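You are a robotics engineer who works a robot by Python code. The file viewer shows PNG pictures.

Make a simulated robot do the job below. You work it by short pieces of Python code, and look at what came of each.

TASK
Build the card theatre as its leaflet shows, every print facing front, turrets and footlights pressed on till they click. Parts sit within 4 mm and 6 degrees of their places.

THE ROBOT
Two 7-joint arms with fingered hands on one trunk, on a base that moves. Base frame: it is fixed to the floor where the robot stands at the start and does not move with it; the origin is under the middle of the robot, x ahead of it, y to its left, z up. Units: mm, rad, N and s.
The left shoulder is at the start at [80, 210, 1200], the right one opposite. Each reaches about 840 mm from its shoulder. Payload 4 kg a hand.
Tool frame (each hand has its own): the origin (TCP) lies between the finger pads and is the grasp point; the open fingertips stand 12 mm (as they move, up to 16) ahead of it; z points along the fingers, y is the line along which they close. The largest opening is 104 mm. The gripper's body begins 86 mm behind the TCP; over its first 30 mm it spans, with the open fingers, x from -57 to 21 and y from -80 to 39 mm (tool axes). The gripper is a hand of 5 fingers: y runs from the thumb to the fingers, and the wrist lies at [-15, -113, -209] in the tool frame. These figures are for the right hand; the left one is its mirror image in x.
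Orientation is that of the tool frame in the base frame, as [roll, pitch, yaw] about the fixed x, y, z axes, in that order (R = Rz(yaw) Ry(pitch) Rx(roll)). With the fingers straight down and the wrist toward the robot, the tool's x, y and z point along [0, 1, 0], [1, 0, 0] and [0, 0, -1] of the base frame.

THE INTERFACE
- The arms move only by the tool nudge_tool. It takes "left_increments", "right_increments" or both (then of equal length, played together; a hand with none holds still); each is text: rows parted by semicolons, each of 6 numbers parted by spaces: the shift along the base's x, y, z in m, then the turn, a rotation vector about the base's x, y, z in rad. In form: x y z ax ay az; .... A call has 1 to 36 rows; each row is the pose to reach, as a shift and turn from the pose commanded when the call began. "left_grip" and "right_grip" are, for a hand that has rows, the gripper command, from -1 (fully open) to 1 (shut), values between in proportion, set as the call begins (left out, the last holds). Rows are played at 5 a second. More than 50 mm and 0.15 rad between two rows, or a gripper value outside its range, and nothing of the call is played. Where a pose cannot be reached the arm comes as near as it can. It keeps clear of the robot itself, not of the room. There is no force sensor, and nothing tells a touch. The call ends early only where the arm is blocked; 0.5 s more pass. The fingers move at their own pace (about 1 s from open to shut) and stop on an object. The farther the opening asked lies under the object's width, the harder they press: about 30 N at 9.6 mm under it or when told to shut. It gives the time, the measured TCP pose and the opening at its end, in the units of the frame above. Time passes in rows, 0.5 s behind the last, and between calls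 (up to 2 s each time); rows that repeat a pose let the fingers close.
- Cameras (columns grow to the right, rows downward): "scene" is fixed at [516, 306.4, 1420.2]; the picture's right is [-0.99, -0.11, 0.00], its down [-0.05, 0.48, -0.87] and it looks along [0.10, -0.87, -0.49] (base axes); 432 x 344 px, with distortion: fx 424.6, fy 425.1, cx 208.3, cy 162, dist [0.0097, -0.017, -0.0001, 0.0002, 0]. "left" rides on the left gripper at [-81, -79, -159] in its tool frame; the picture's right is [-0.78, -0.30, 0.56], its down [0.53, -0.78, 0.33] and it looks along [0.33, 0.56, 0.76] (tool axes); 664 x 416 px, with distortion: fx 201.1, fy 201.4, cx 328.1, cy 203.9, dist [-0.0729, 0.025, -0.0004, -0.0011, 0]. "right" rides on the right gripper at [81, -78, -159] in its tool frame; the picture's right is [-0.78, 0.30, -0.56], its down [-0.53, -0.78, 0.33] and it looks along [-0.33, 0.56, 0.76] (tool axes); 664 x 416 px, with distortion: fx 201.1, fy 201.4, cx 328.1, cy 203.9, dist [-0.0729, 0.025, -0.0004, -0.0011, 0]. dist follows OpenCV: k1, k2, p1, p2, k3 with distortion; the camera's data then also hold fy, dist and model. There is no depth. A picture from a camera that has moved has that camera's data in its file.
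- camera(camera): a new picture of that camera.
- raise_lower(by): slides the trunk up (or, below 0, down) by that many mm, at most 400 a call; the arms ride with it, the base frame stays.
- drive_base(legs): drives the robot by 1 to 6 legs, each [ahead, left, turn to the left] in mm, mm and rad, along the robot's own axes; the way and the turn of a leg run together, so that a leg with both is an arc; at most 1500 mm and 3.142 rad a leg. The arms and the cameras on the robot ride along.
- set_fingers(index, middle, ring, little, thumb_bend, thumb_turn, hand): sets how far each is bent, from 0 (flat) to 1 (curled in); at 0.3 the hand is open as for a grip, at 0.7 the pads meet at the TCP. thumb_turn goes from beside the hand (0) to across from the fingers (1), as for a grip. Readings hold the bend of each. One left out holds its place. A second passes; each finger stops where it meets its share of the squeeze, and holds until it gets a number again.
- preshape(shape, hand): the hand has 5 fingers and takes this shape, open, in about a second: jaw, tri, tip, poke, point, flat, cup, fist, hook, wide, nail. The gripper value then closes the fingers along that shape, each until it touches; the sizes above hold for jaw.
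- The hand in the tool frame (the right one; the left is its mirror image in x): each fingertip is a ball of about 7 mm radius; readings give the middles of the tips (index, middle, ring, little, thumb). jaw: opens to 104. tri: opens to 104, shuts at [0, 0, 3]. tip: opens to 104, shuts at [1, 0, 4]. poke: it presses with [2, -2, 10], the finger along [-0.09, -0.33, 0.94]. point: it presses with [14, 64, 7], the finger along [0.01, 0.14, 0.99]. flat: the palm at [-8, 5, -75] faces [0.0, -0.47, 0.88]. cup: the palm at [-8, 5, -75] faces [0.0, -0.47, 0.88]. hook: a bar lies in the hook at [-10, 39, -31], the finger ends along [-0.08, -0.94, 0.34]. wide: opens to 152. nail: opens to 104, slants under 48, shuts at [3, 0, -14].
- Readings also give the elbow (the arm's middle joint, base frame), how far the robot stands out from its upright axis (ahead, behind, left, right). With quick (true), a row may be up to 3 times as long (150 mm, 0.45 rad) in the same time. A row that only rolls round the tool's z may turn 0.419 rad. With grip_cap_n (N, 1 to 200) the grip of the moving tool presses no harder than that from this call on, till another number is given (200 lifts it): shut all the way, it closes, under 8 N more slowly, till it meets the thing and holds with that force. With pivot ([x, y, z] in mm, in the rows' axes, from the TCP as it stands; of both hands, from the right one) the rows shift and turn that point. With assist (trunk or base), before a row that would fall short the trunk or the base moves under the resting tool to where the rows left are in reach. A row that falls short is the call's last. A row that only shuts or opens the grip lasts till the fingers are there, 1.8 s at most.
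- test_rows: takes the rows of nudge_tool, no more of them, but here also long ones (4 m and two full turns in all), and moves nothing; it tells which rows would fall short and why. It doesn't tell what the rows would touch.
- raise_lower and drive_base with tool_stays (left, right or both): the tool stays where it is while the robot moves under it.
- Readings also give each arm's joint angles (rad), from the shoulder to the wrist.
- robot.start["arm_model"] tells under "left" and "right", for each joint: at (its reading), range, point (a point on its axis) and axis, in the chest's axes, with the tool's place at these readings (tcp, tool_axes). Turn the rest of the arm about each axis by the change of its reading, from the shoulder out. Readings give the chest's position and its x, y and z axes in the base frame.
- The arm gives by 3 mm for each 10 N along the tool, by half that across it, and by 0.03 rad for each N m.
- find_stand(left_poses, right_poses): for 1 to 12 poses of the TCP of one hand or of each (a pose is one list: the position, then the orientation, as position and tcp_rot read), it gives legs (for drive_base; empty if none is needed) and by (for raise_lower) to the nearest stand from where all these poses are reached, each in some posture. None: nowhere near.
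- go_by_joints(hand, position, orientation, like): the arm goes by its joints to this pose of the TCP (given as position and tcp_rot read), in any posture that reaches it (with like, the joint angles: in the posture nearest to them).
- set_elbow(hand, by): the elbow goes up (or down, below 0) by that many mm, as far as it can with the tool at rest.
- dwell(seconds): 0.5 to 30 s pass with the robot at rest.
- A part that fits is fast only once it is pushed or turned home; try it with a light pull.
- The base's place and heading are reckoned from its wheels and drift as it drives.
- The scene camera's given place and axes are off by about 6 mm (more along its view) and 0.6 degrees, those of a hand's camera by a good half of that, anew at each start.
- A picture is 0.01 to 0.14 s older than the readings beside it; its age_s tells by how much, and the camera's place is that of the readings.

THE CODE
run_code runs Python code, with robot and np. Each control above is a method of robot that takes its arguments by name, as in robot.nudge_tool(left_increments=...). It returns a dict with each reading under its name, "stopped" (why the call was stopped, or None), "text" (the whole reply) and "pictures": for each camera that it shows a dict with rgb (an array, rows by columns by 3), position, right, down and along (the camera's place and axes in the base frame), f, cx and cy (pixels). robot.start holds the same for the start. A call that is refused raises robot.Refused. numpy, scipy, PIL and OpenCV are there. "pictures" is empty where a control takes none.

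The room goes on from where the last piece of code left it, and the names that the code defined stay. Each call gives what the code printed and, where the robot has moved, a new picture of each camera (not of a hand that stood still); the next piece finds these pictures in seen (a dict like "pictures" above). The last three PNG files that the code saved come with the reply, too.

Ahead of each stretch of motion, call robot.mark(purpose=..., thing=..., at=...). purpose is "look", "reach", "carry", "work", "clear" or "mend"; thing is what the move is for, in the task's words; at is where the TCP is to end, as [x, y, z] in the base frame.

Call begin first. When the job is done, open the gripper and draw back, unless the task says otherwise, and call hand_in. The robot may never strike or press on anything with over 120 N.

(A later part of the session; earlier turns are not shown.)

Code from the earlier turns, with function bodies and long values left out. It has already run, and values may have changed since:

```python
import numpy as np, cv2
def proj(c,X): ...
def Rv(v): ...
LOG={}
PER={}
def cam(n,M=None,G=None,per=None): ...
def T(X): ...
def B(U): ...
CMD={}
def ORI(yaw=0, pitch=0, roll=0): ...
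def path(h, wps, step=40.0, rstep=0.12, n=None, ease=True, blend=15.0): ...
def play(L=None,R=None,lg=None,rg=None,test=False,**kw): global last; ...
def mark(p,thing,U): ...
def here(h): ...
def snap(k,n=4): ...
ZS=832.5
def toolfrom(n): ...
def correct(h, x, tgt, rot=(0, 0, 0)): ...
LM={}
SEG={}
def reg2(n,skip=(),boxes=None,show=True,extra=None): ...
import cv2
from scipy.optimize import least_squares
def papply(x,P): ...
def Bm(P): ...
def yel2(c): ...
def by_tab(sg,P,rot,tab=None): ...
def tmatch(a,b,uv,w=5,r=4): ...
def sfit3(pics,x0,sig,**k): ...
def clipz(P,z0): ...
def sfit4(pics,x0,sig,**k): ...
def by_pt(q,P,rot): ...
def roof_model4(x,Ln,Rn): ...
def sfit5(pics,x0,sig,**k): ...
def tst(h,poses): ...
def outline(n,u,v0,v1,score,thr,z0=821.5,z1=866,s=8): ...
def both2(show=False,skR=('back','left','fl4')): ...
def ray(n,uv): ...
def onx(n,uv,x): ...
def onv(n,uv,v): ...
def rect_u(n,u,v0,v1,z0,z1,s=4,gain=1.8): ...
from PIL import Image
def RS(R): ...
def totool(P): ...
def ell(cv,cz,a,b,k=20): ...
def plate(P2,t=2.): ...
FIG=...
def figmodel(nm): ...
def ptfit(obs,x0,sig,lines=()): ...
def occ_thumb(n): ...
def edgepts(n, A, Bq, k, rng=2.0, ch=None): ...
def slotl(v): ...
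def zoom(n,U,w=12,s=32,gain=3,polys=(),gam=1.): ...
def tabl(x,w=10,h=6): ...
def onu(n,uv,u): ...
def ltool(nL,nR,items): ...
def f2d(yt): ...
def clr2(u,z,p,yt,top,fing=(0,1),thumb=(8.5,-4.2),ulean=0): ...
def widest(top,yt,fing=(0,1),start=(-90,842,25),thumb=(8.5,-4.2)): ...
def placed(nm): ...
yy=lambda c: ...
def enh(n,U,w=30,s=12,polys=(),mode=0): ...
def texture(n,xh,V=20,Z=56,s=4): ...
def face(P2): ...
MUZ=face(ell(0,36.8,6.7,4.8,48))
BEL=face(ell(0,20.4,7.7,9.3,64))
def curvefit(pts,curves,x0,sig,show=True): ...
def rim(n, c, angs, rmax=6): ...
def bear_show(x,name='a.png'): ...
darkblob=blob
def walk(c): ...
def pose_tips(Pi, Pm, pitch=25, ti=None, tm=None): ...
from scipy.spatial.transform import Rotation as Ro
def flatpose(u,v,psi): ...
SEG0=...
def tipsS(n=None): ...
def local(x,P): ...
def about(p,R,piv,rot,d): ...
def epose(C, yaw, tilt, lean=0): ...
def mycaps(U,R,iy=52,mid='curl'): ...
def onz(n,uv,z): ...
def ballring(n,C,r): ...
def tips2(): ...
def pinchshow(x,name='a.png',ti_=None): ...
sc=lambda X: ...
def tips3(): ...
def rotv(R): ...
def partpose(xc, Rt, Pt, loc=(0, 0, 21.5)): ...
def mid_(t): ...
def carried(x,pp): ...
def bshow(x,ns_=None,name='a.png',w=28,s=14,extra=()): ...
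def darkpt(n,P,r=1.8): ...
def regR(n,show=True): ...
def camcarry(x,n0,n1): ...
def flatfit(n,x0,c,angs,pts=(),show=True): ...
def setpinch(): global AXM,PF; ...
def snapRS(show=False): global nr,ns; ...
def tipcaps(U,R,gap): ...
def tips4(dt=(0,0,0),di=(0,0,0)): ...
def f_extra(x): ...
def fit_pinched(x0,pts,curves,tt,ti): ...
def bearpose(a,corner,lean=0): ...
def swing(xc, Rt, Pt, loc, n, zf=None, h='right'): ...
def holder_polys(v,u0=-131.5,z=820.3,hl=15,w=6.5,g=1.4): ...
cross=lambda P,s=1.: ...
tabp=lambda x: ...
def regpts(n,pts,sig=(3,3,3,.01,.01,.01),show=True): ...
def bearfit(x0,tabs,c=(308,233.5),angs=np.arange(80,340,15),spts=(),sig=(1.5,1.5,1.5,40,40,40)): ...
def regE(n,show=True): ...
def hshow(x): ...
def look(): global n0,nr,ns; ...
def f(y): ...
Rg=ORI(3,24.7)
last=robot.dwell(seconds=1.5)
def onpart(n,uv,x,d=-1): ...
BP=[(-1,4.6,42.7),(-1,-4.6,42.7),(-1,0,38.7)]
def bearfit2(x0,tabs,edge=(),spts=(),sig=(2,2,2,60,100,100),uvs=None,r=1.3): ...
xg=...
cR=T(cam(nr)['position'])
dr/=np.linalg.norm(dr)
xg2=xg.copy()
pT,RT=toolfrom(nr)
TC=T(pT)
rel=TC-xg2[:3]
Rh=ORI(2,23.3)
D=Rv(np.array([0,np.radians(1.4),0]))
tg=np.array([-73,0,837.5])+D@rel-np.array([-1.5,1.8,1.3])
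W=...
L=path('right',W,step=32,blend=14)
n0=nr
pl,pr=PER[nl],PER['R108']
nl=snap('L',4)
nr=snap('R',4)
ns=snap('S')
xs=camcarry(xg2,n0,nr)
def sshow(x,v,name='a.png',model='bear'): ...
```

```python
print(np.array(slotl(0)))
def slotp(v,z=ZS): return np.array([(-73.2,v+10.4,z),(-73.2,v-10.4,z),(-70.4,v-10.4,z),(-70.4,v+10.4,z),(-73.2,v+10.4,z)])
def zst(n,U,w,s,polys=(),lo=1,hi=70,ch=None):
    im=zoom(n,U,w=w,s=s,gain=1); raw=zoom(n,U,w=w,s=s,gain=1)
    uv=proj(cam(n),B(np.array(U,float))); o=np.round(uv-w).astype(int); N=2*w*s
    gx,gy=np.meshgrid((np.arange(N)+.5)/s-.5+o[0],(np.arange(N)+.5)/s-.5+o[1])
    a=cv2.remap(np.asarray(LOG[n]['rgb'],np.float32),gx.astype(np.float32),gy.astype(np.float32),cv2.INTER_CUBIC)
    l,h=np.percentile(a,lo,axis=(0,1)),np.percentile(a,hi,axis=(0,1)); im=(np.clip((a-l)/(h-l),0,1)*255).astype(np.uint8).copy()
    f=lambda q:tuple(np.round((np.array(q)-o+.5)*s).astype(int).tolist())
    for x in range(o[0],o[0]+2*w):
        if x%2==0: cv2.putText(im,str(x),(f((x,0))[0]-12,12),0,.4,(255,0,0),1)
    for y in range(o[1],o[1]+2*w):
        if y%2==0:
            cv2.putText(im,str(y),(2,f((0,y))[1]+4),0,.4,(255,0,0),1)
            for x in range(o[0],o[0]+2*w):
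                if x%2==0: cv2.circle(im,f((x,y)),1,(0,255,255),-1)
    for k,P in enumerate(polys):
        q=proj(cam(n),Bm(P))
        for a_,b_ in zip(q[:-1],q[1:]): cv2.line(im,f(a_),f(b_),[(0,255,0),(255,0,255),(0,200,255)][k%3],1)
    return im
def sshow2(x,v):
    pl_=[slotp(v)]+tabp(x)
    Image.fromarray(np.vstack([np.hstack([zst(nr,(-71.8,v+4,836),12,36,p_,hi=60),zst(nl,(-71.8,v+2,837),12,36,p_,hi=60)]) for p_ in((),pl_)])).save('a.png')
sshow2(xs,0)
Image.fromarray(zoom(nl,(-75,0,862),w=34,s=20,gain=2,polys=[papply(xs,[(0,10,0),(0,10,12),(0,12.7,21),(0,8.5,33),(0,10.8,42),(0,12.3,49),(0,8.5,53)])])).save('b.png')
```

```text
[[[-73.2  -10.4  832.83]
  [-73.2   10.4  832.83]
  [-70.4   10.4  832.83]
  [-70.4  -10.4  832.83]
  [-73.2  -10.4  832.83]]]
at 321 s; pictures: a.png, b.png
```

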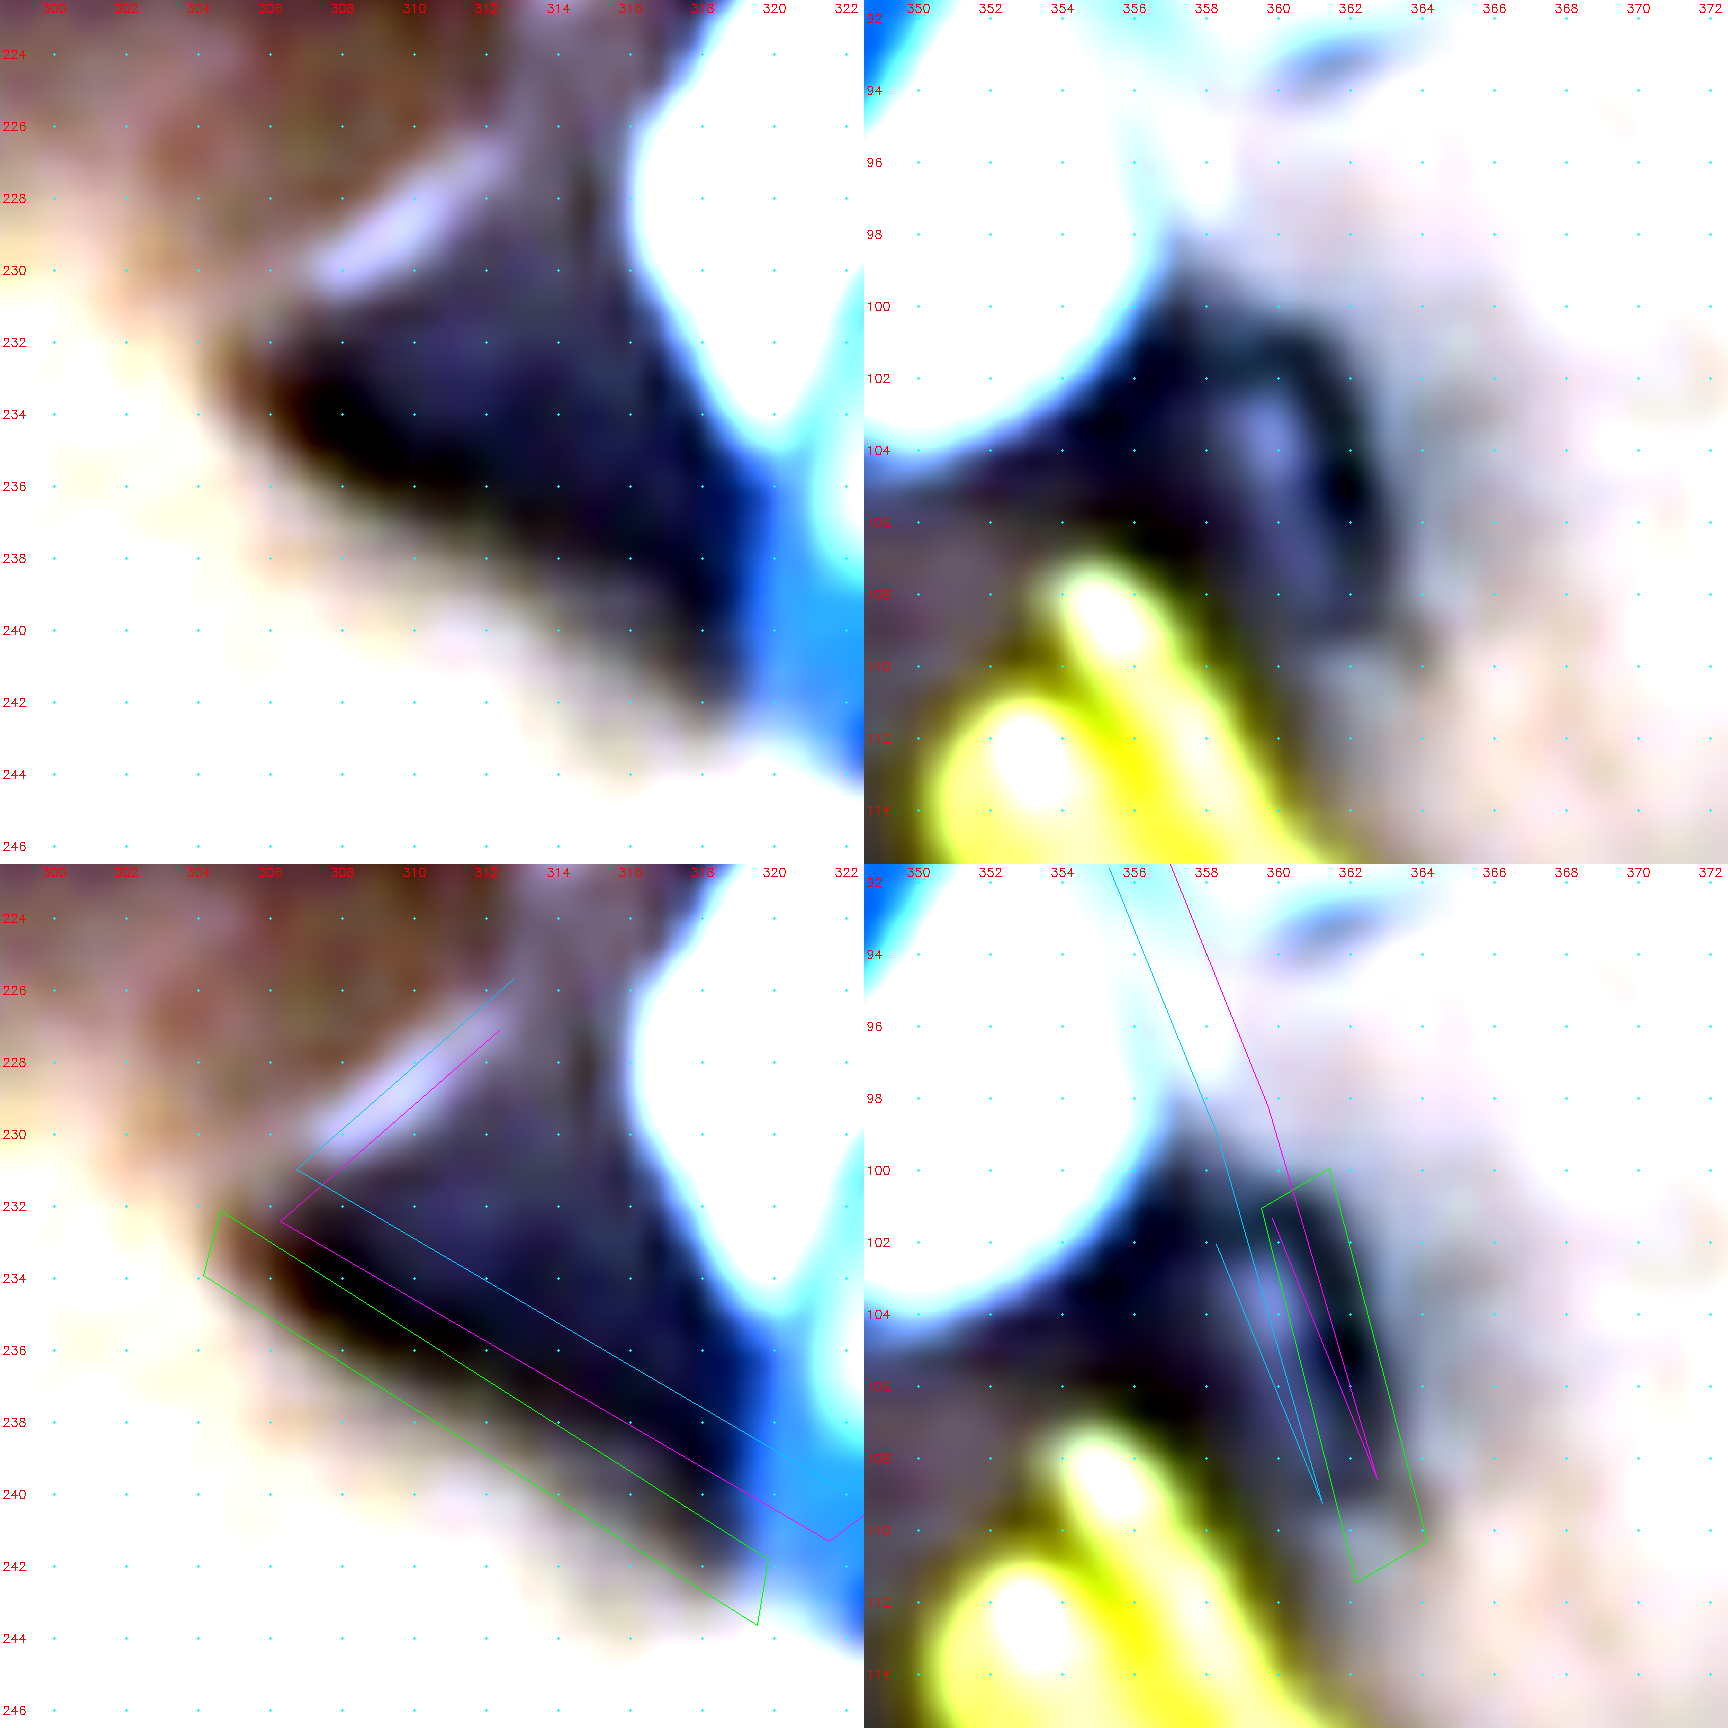

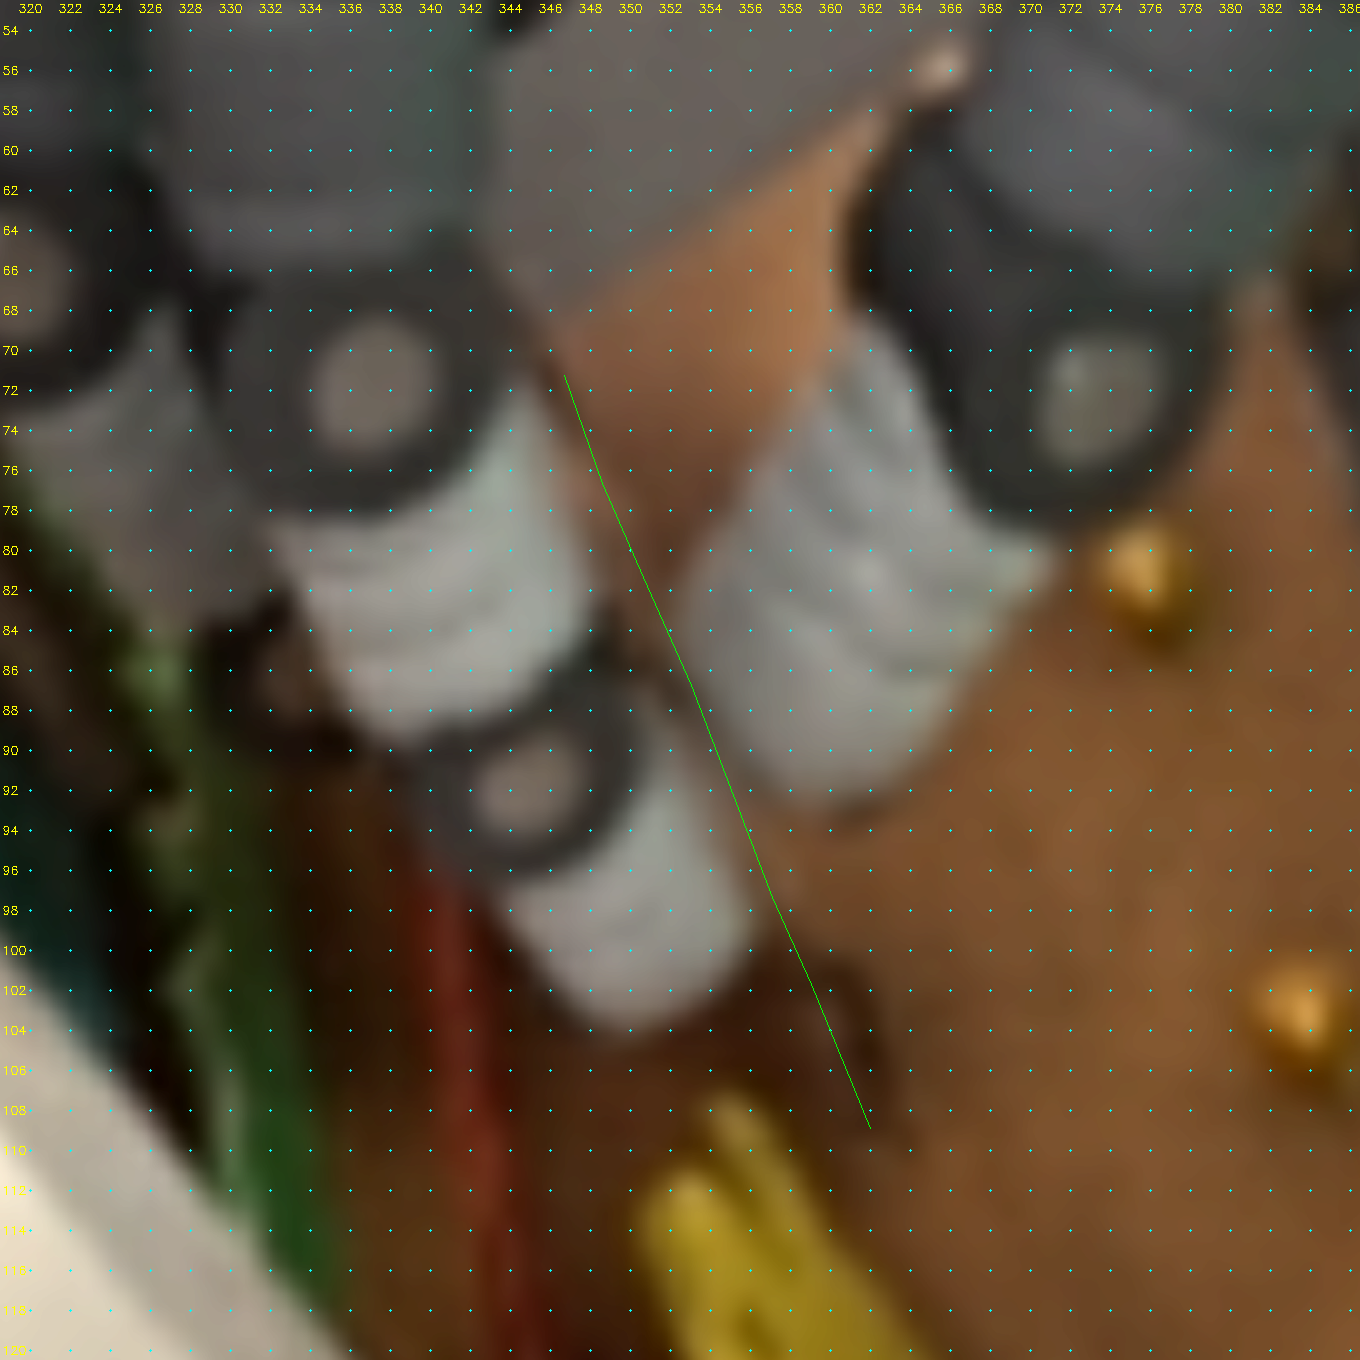

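```python
xs[:3]+=np.array([.4,-.25,-.3]); xs[4]=-122; xs[5]=25
def goto_part(x,tgt,rot,n=2,purpose='carry',thing='bear figure',h='right'):
    pn,Rn=correct(h,x,tgt,rot); p=here(h); R0=CMD[h][1]; w=Ro.from_matrix(Rn@R0.T).as_rotvec()
    mark(purpose,thing,pn); L=[(B(p+(pn-p)*k/n),Rv(w*k/n)@R0) for k in range(1,n+1)]
    play(R=L) if h=='right' else play(L=L)
def relook(x,show=False):
    global n0
    n0=nr; both2(show); x=camcarry(x,n0,nr); print('x',x.round(1),'corners',papply(x,(0,10,0)).round(1),papply(x,(0,-10,0)).round(1),[last['right_fingertips'][i] for i in(0,1,4)]); return x
goto_part(xs,(-71.8,-.8,834.4),(-75,-108,0))
xs=relook(xs,True); sshow2(xs,0)
```

```text
t 321.2 chest z 1290.6
right at [-89.21   0.23 851.8 ] off [-0.85  1.9   1.82] rot off [-2.1  -0.72 -0.7 ] gap 0.4 q [ 0.34 -0.4  -0.97  1.69 -1.22 -0.74  1.06] elb [-521. -184. 1019.]
pic L127
pic R146
pic S106
L127 per [-0.08 -0.77 -0.42  1.56 -0.05 -1.66] fl1:2/0.8 fl2:2/0.3 fl3:2/0.6 peg1:2/0.3 peg2:2/0.3 peg3:2/0.4 front:7/0.2 left:2/0.5 fe-1-1:1/0.2
R146 per [ 0.9   0.06  0.6   0.51  1.83 -1.27] fl1:2/1.2 fl2:2/0.2 fl3:2/0.6 peg1:2/0.2 peg2:2/0.2 front:4/0.3
x [ -71.3   -0.5  834.9  -77.3 -114.6   -3. ] corners [-71.2   9.5 834.2] [-71.4 -10.5 835.7] [[6.6, 19.8, 6.1], [-11.2, 22.6, 3.5], [2.9, 8.8, -3.0]]
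at 321 s; pictures: scene, a.png
```

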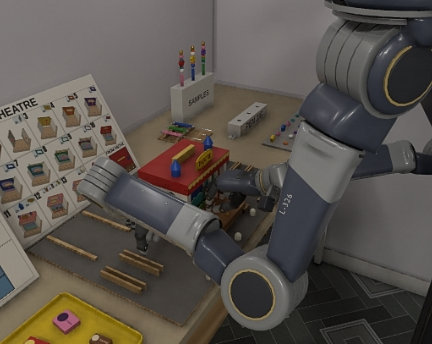

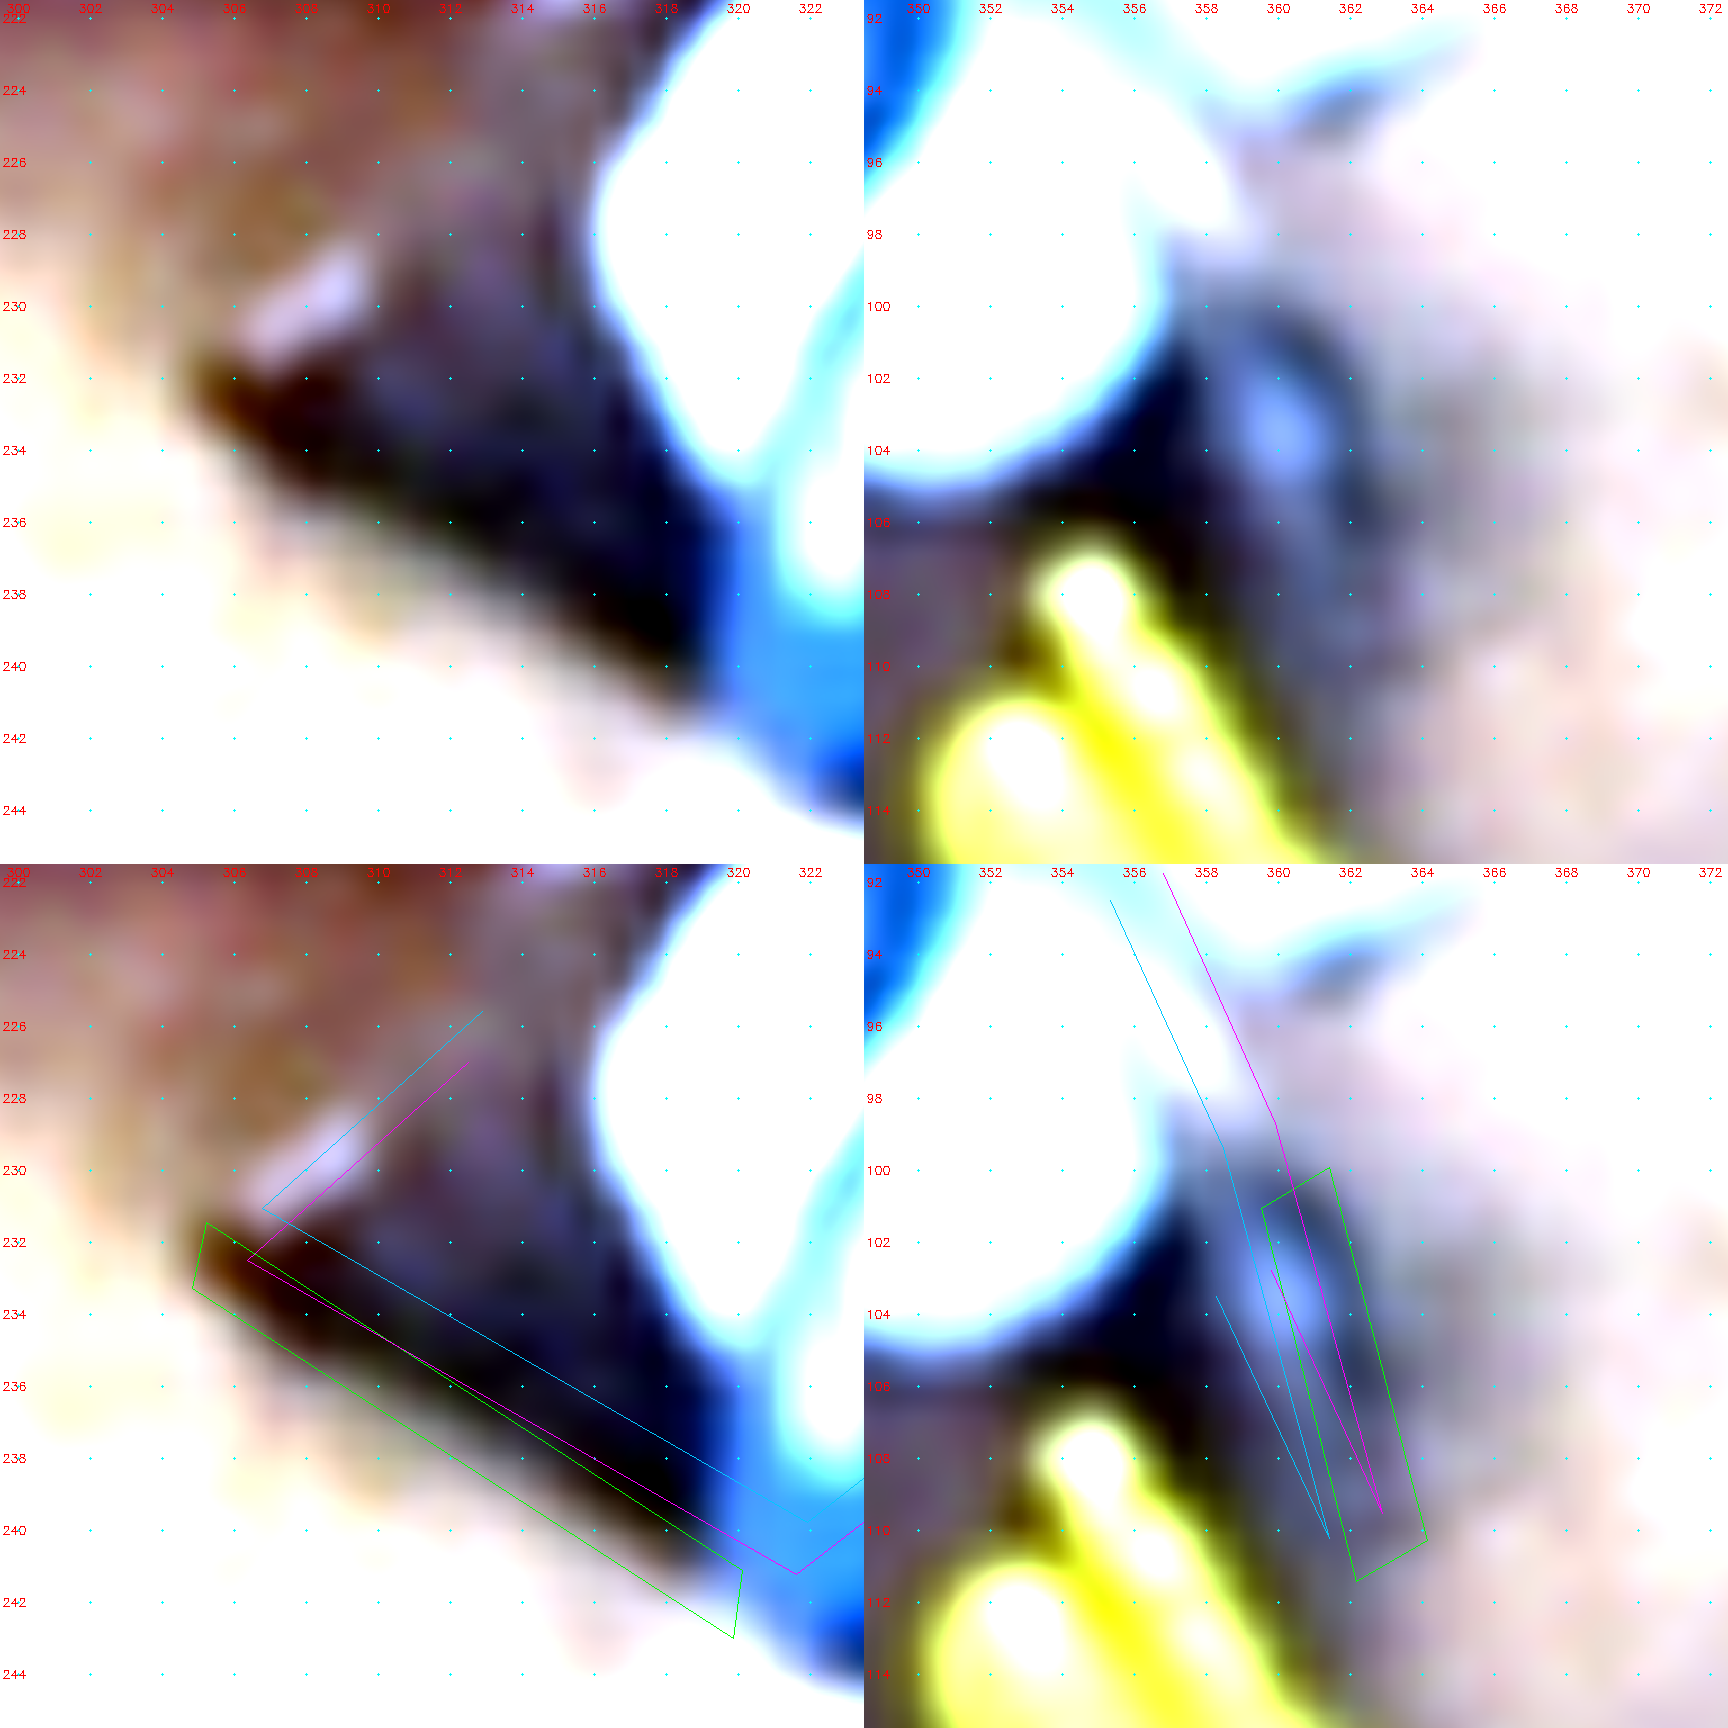

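```python
p=here('right'); Rc=CMD['right'][1]
mark('carry','bear figure',p+[-.3,.5,-5])
play(R=[(B(p+np.array(d,float)),Rc) for d in [(-.3,0,-1.2),(-.3,0,-2.4),(-.3,.5,-3.2),(-.3,.5,-5)]])
xs=relook(xs,False); sshow2(xs,0)
def headshow(x,name='b.png'):
    pl_=[papply(x,np.r_[C,C[:1]]) for C in (MUZ,BEL)]+[papply(x,face(np.r_[np.array(P,float),np.array(P,float)[:1]])) for P in FIG['bear']]
    Image.fromarray(np.hstack([zoom(nr,papply(x,(0,0,26)),w=32,s=14,gain=2.6,polys=pl_),zoom(nl,papply(x,(0,0,26)),w=28,s=16,gain=2.2,polys=[papply(x,[(0,10,0),(0,10,12),(0,12.7,21),(0,8.5,33),(0,10.8,42),(0,12.3,49),(0,8.5,53)])])])).save(name)
    print([(darkblob(nr,proj(cam(nr),B(papply(x,P))),1.4)-proj(cam(nr),B(papply(x,P)))).round(1) for P in BP])
headshow(xs)
```

```text
t 322.2 chest z 1290.6
right at [-90.5   -0.79 844.6 ] off [-1.85  0.38 -0.38] rot off [-4.1  -1.73 -2.66] gap 0.5 q [ 0.33 -0.4  -0.96  1.67 -1.24 -0.73  1.09] elb [-521. -184. 1019.]
pic L128
pic R147
pic S107
x [ -72.2   -0.8  828.7  -75.6 -114.1   -4.3] corners [-72.1   9.1 828. ] [-72.3 -10.8 829.5] [[6.6, 19.8, 6.1], [-11.2, 22.6, 3.5], [2.6, 9.5, -3.9]]
[array([-0.1,  0.9]), array([-0.5,  1. ]), array([-0.4,  0.8])]
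at 322 s; pictures: scene, right, a.png, b.png
```

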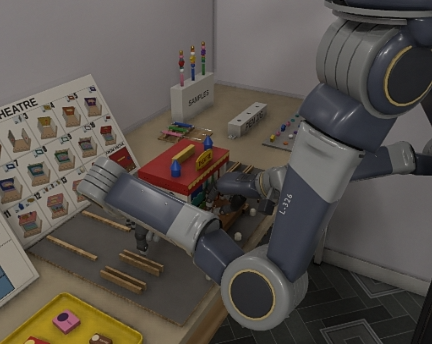

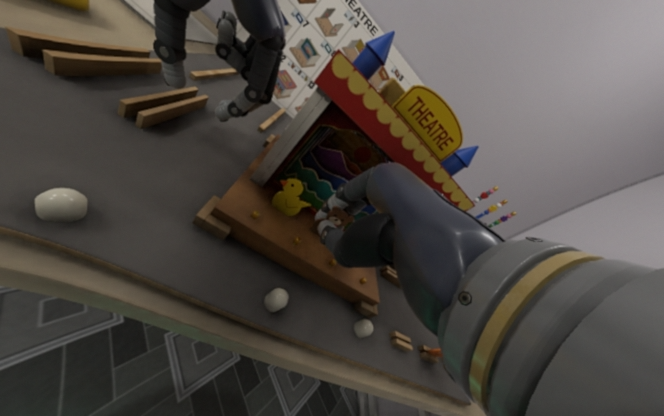

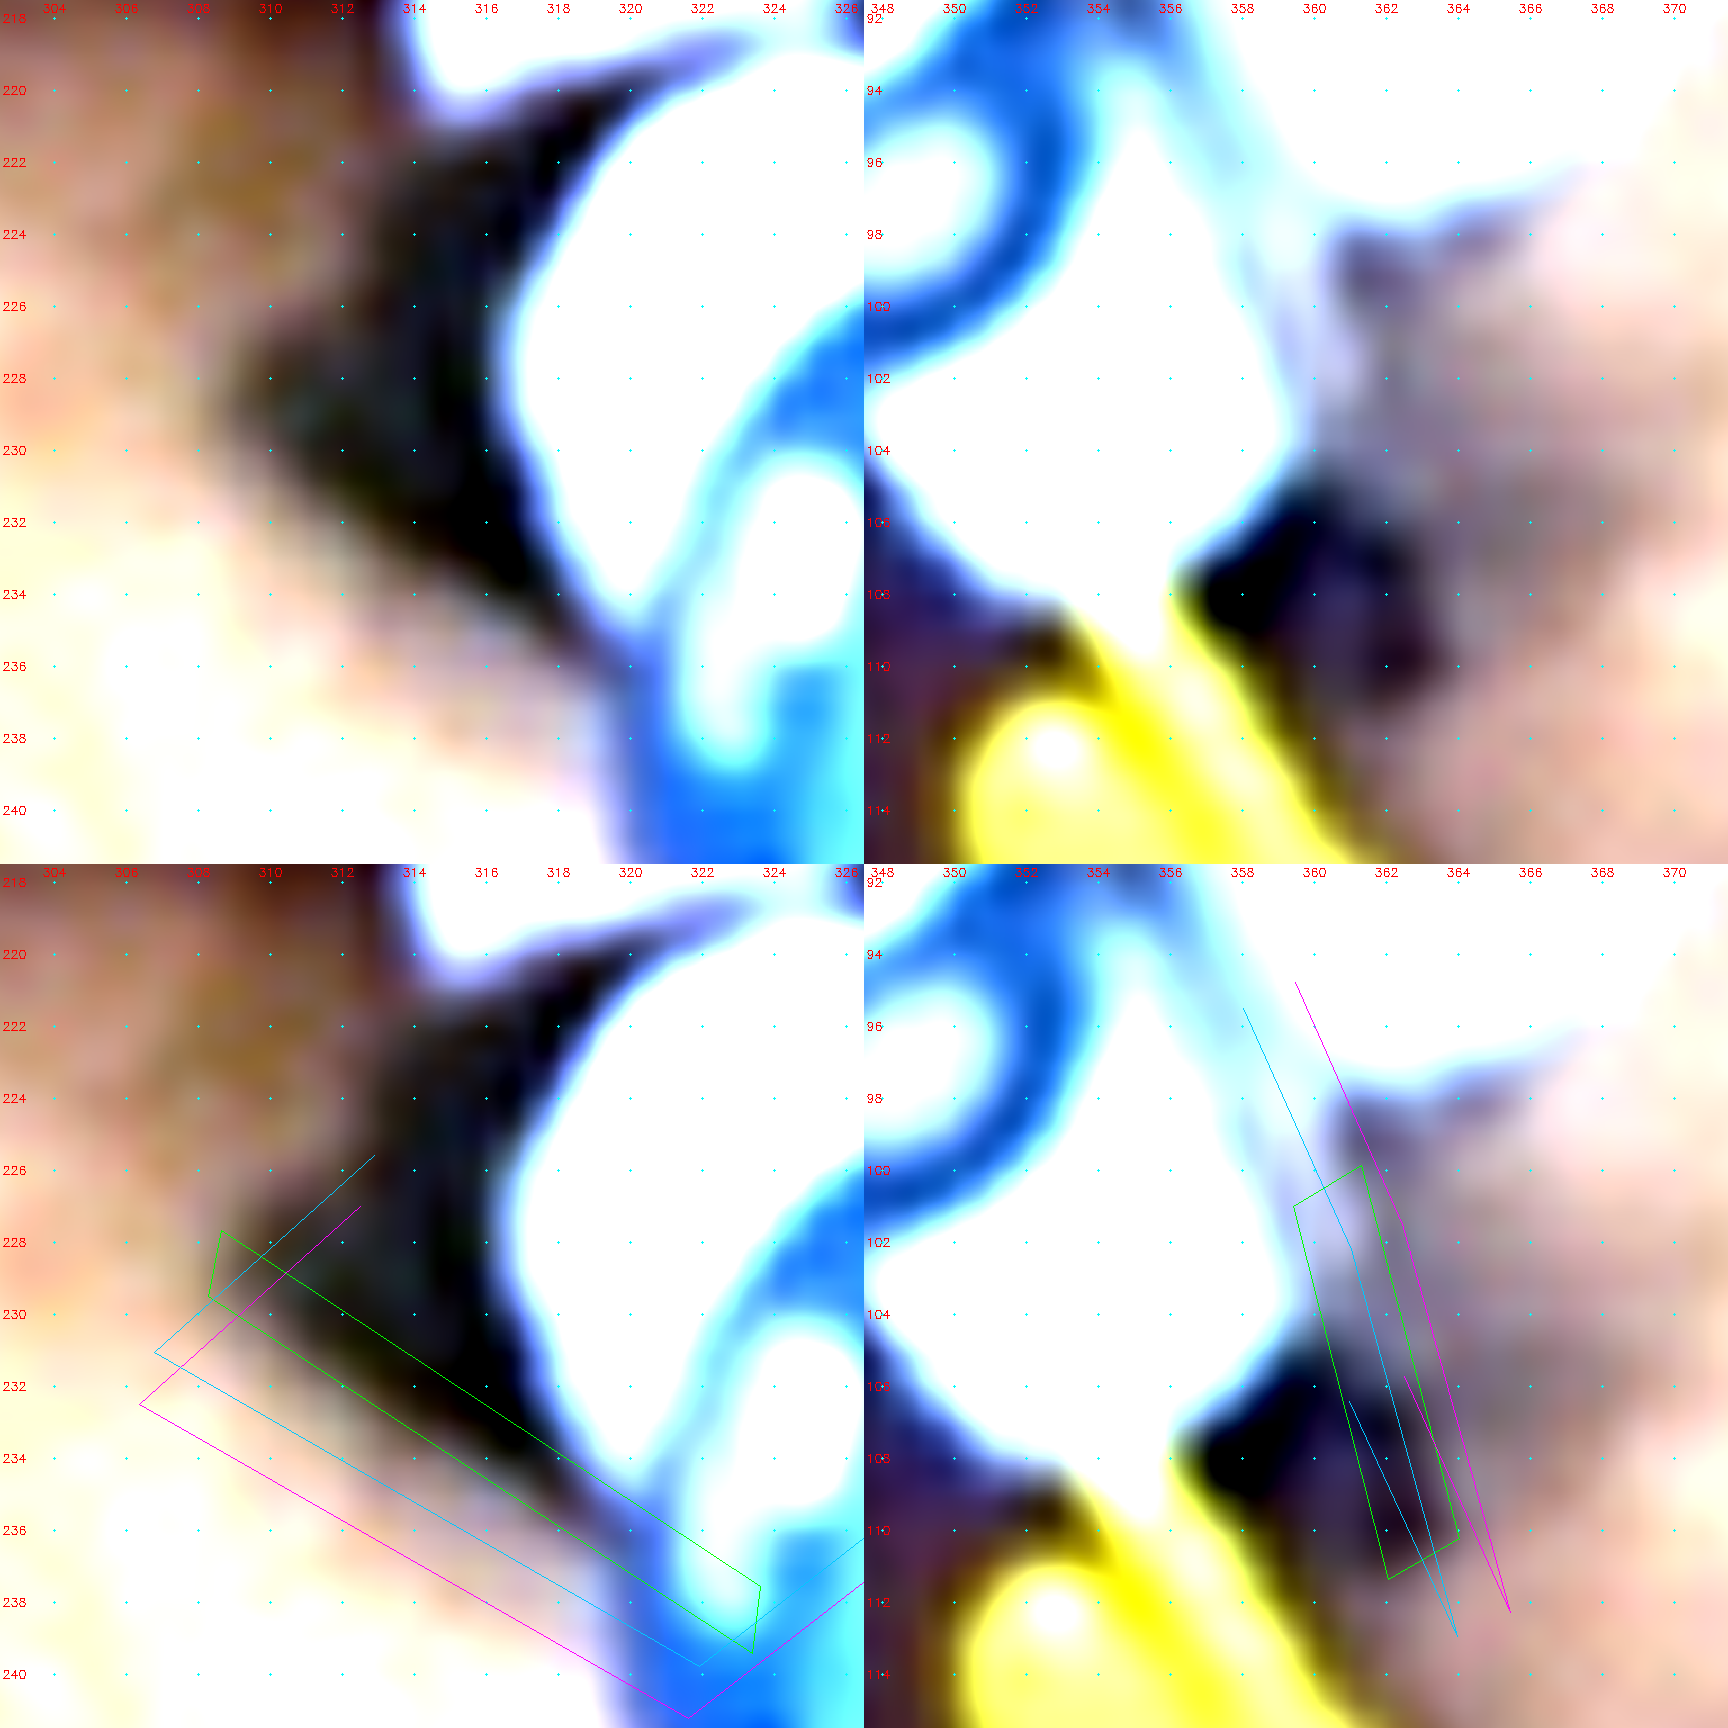

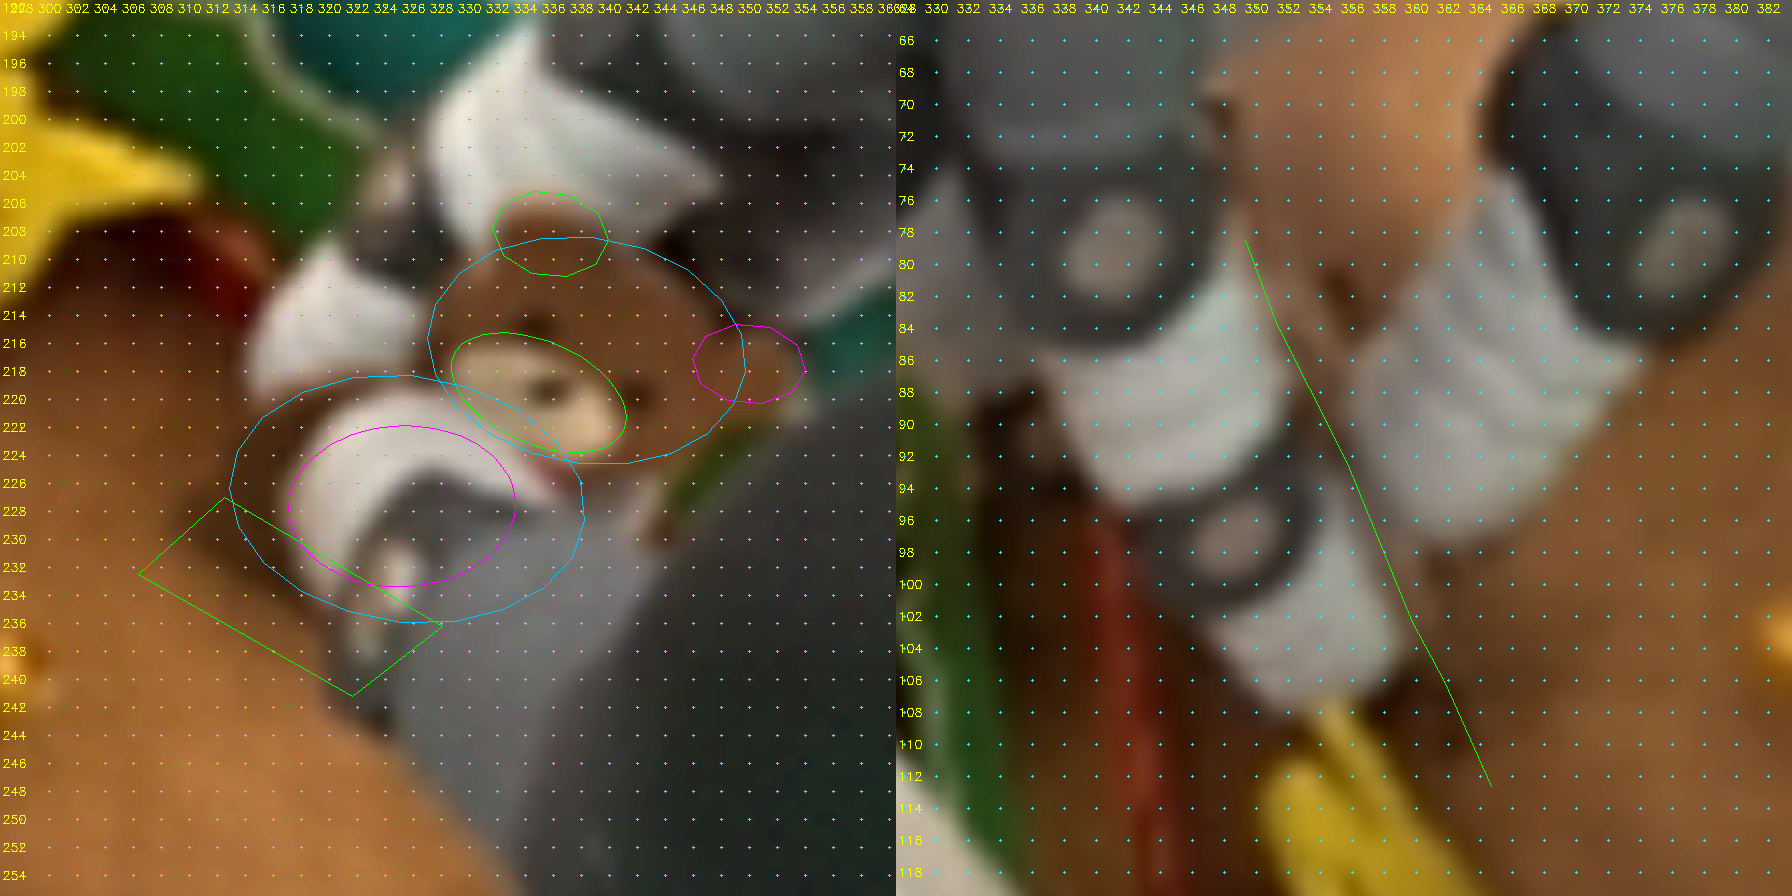

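```python
xs[4]=-130
goto_part(xs,(-71.4,-.2,824.2),(-5,-72,0),n=4)
xs=relook(xs,False); sshow2(xs,0); headshow(xs)
pT,RT=toolfrom(nr); print(T(pT),np.degrees(np.arcsin(RS(RT)[2,1])))
```

```text
t 323.4 chest z 1290.6
right at [-87.59  -0.69 842.5 ] off [-0.66  1.12  1.05] rot off [-5.18  1.98 -2.35] gap 0.5 q [ 0.34 -0.4  -0.92  1.7  -1.05 -0.69  0.98] elb [-519. -182. 1018.]
pic L129
pic R148
pic S108
x [-71.8  -0.3 824.3  -7.  -69.2   3.2] corners [-71.8   9.7 824.2] [-71.7 -10.3 824.4] [[6.8, 22.0, 6.3], [-11.2, 22.6, 3.5], [2.6, 9.5, -3.9]]
[array([-0.1,  0. ]), array([-0.3,  0. ]), array([-0.3,  0. ])]
[-86.76  -1.06 842.92] 19.160976895661022
at 323 s; pictures: scene, right, a.png, b.png
```

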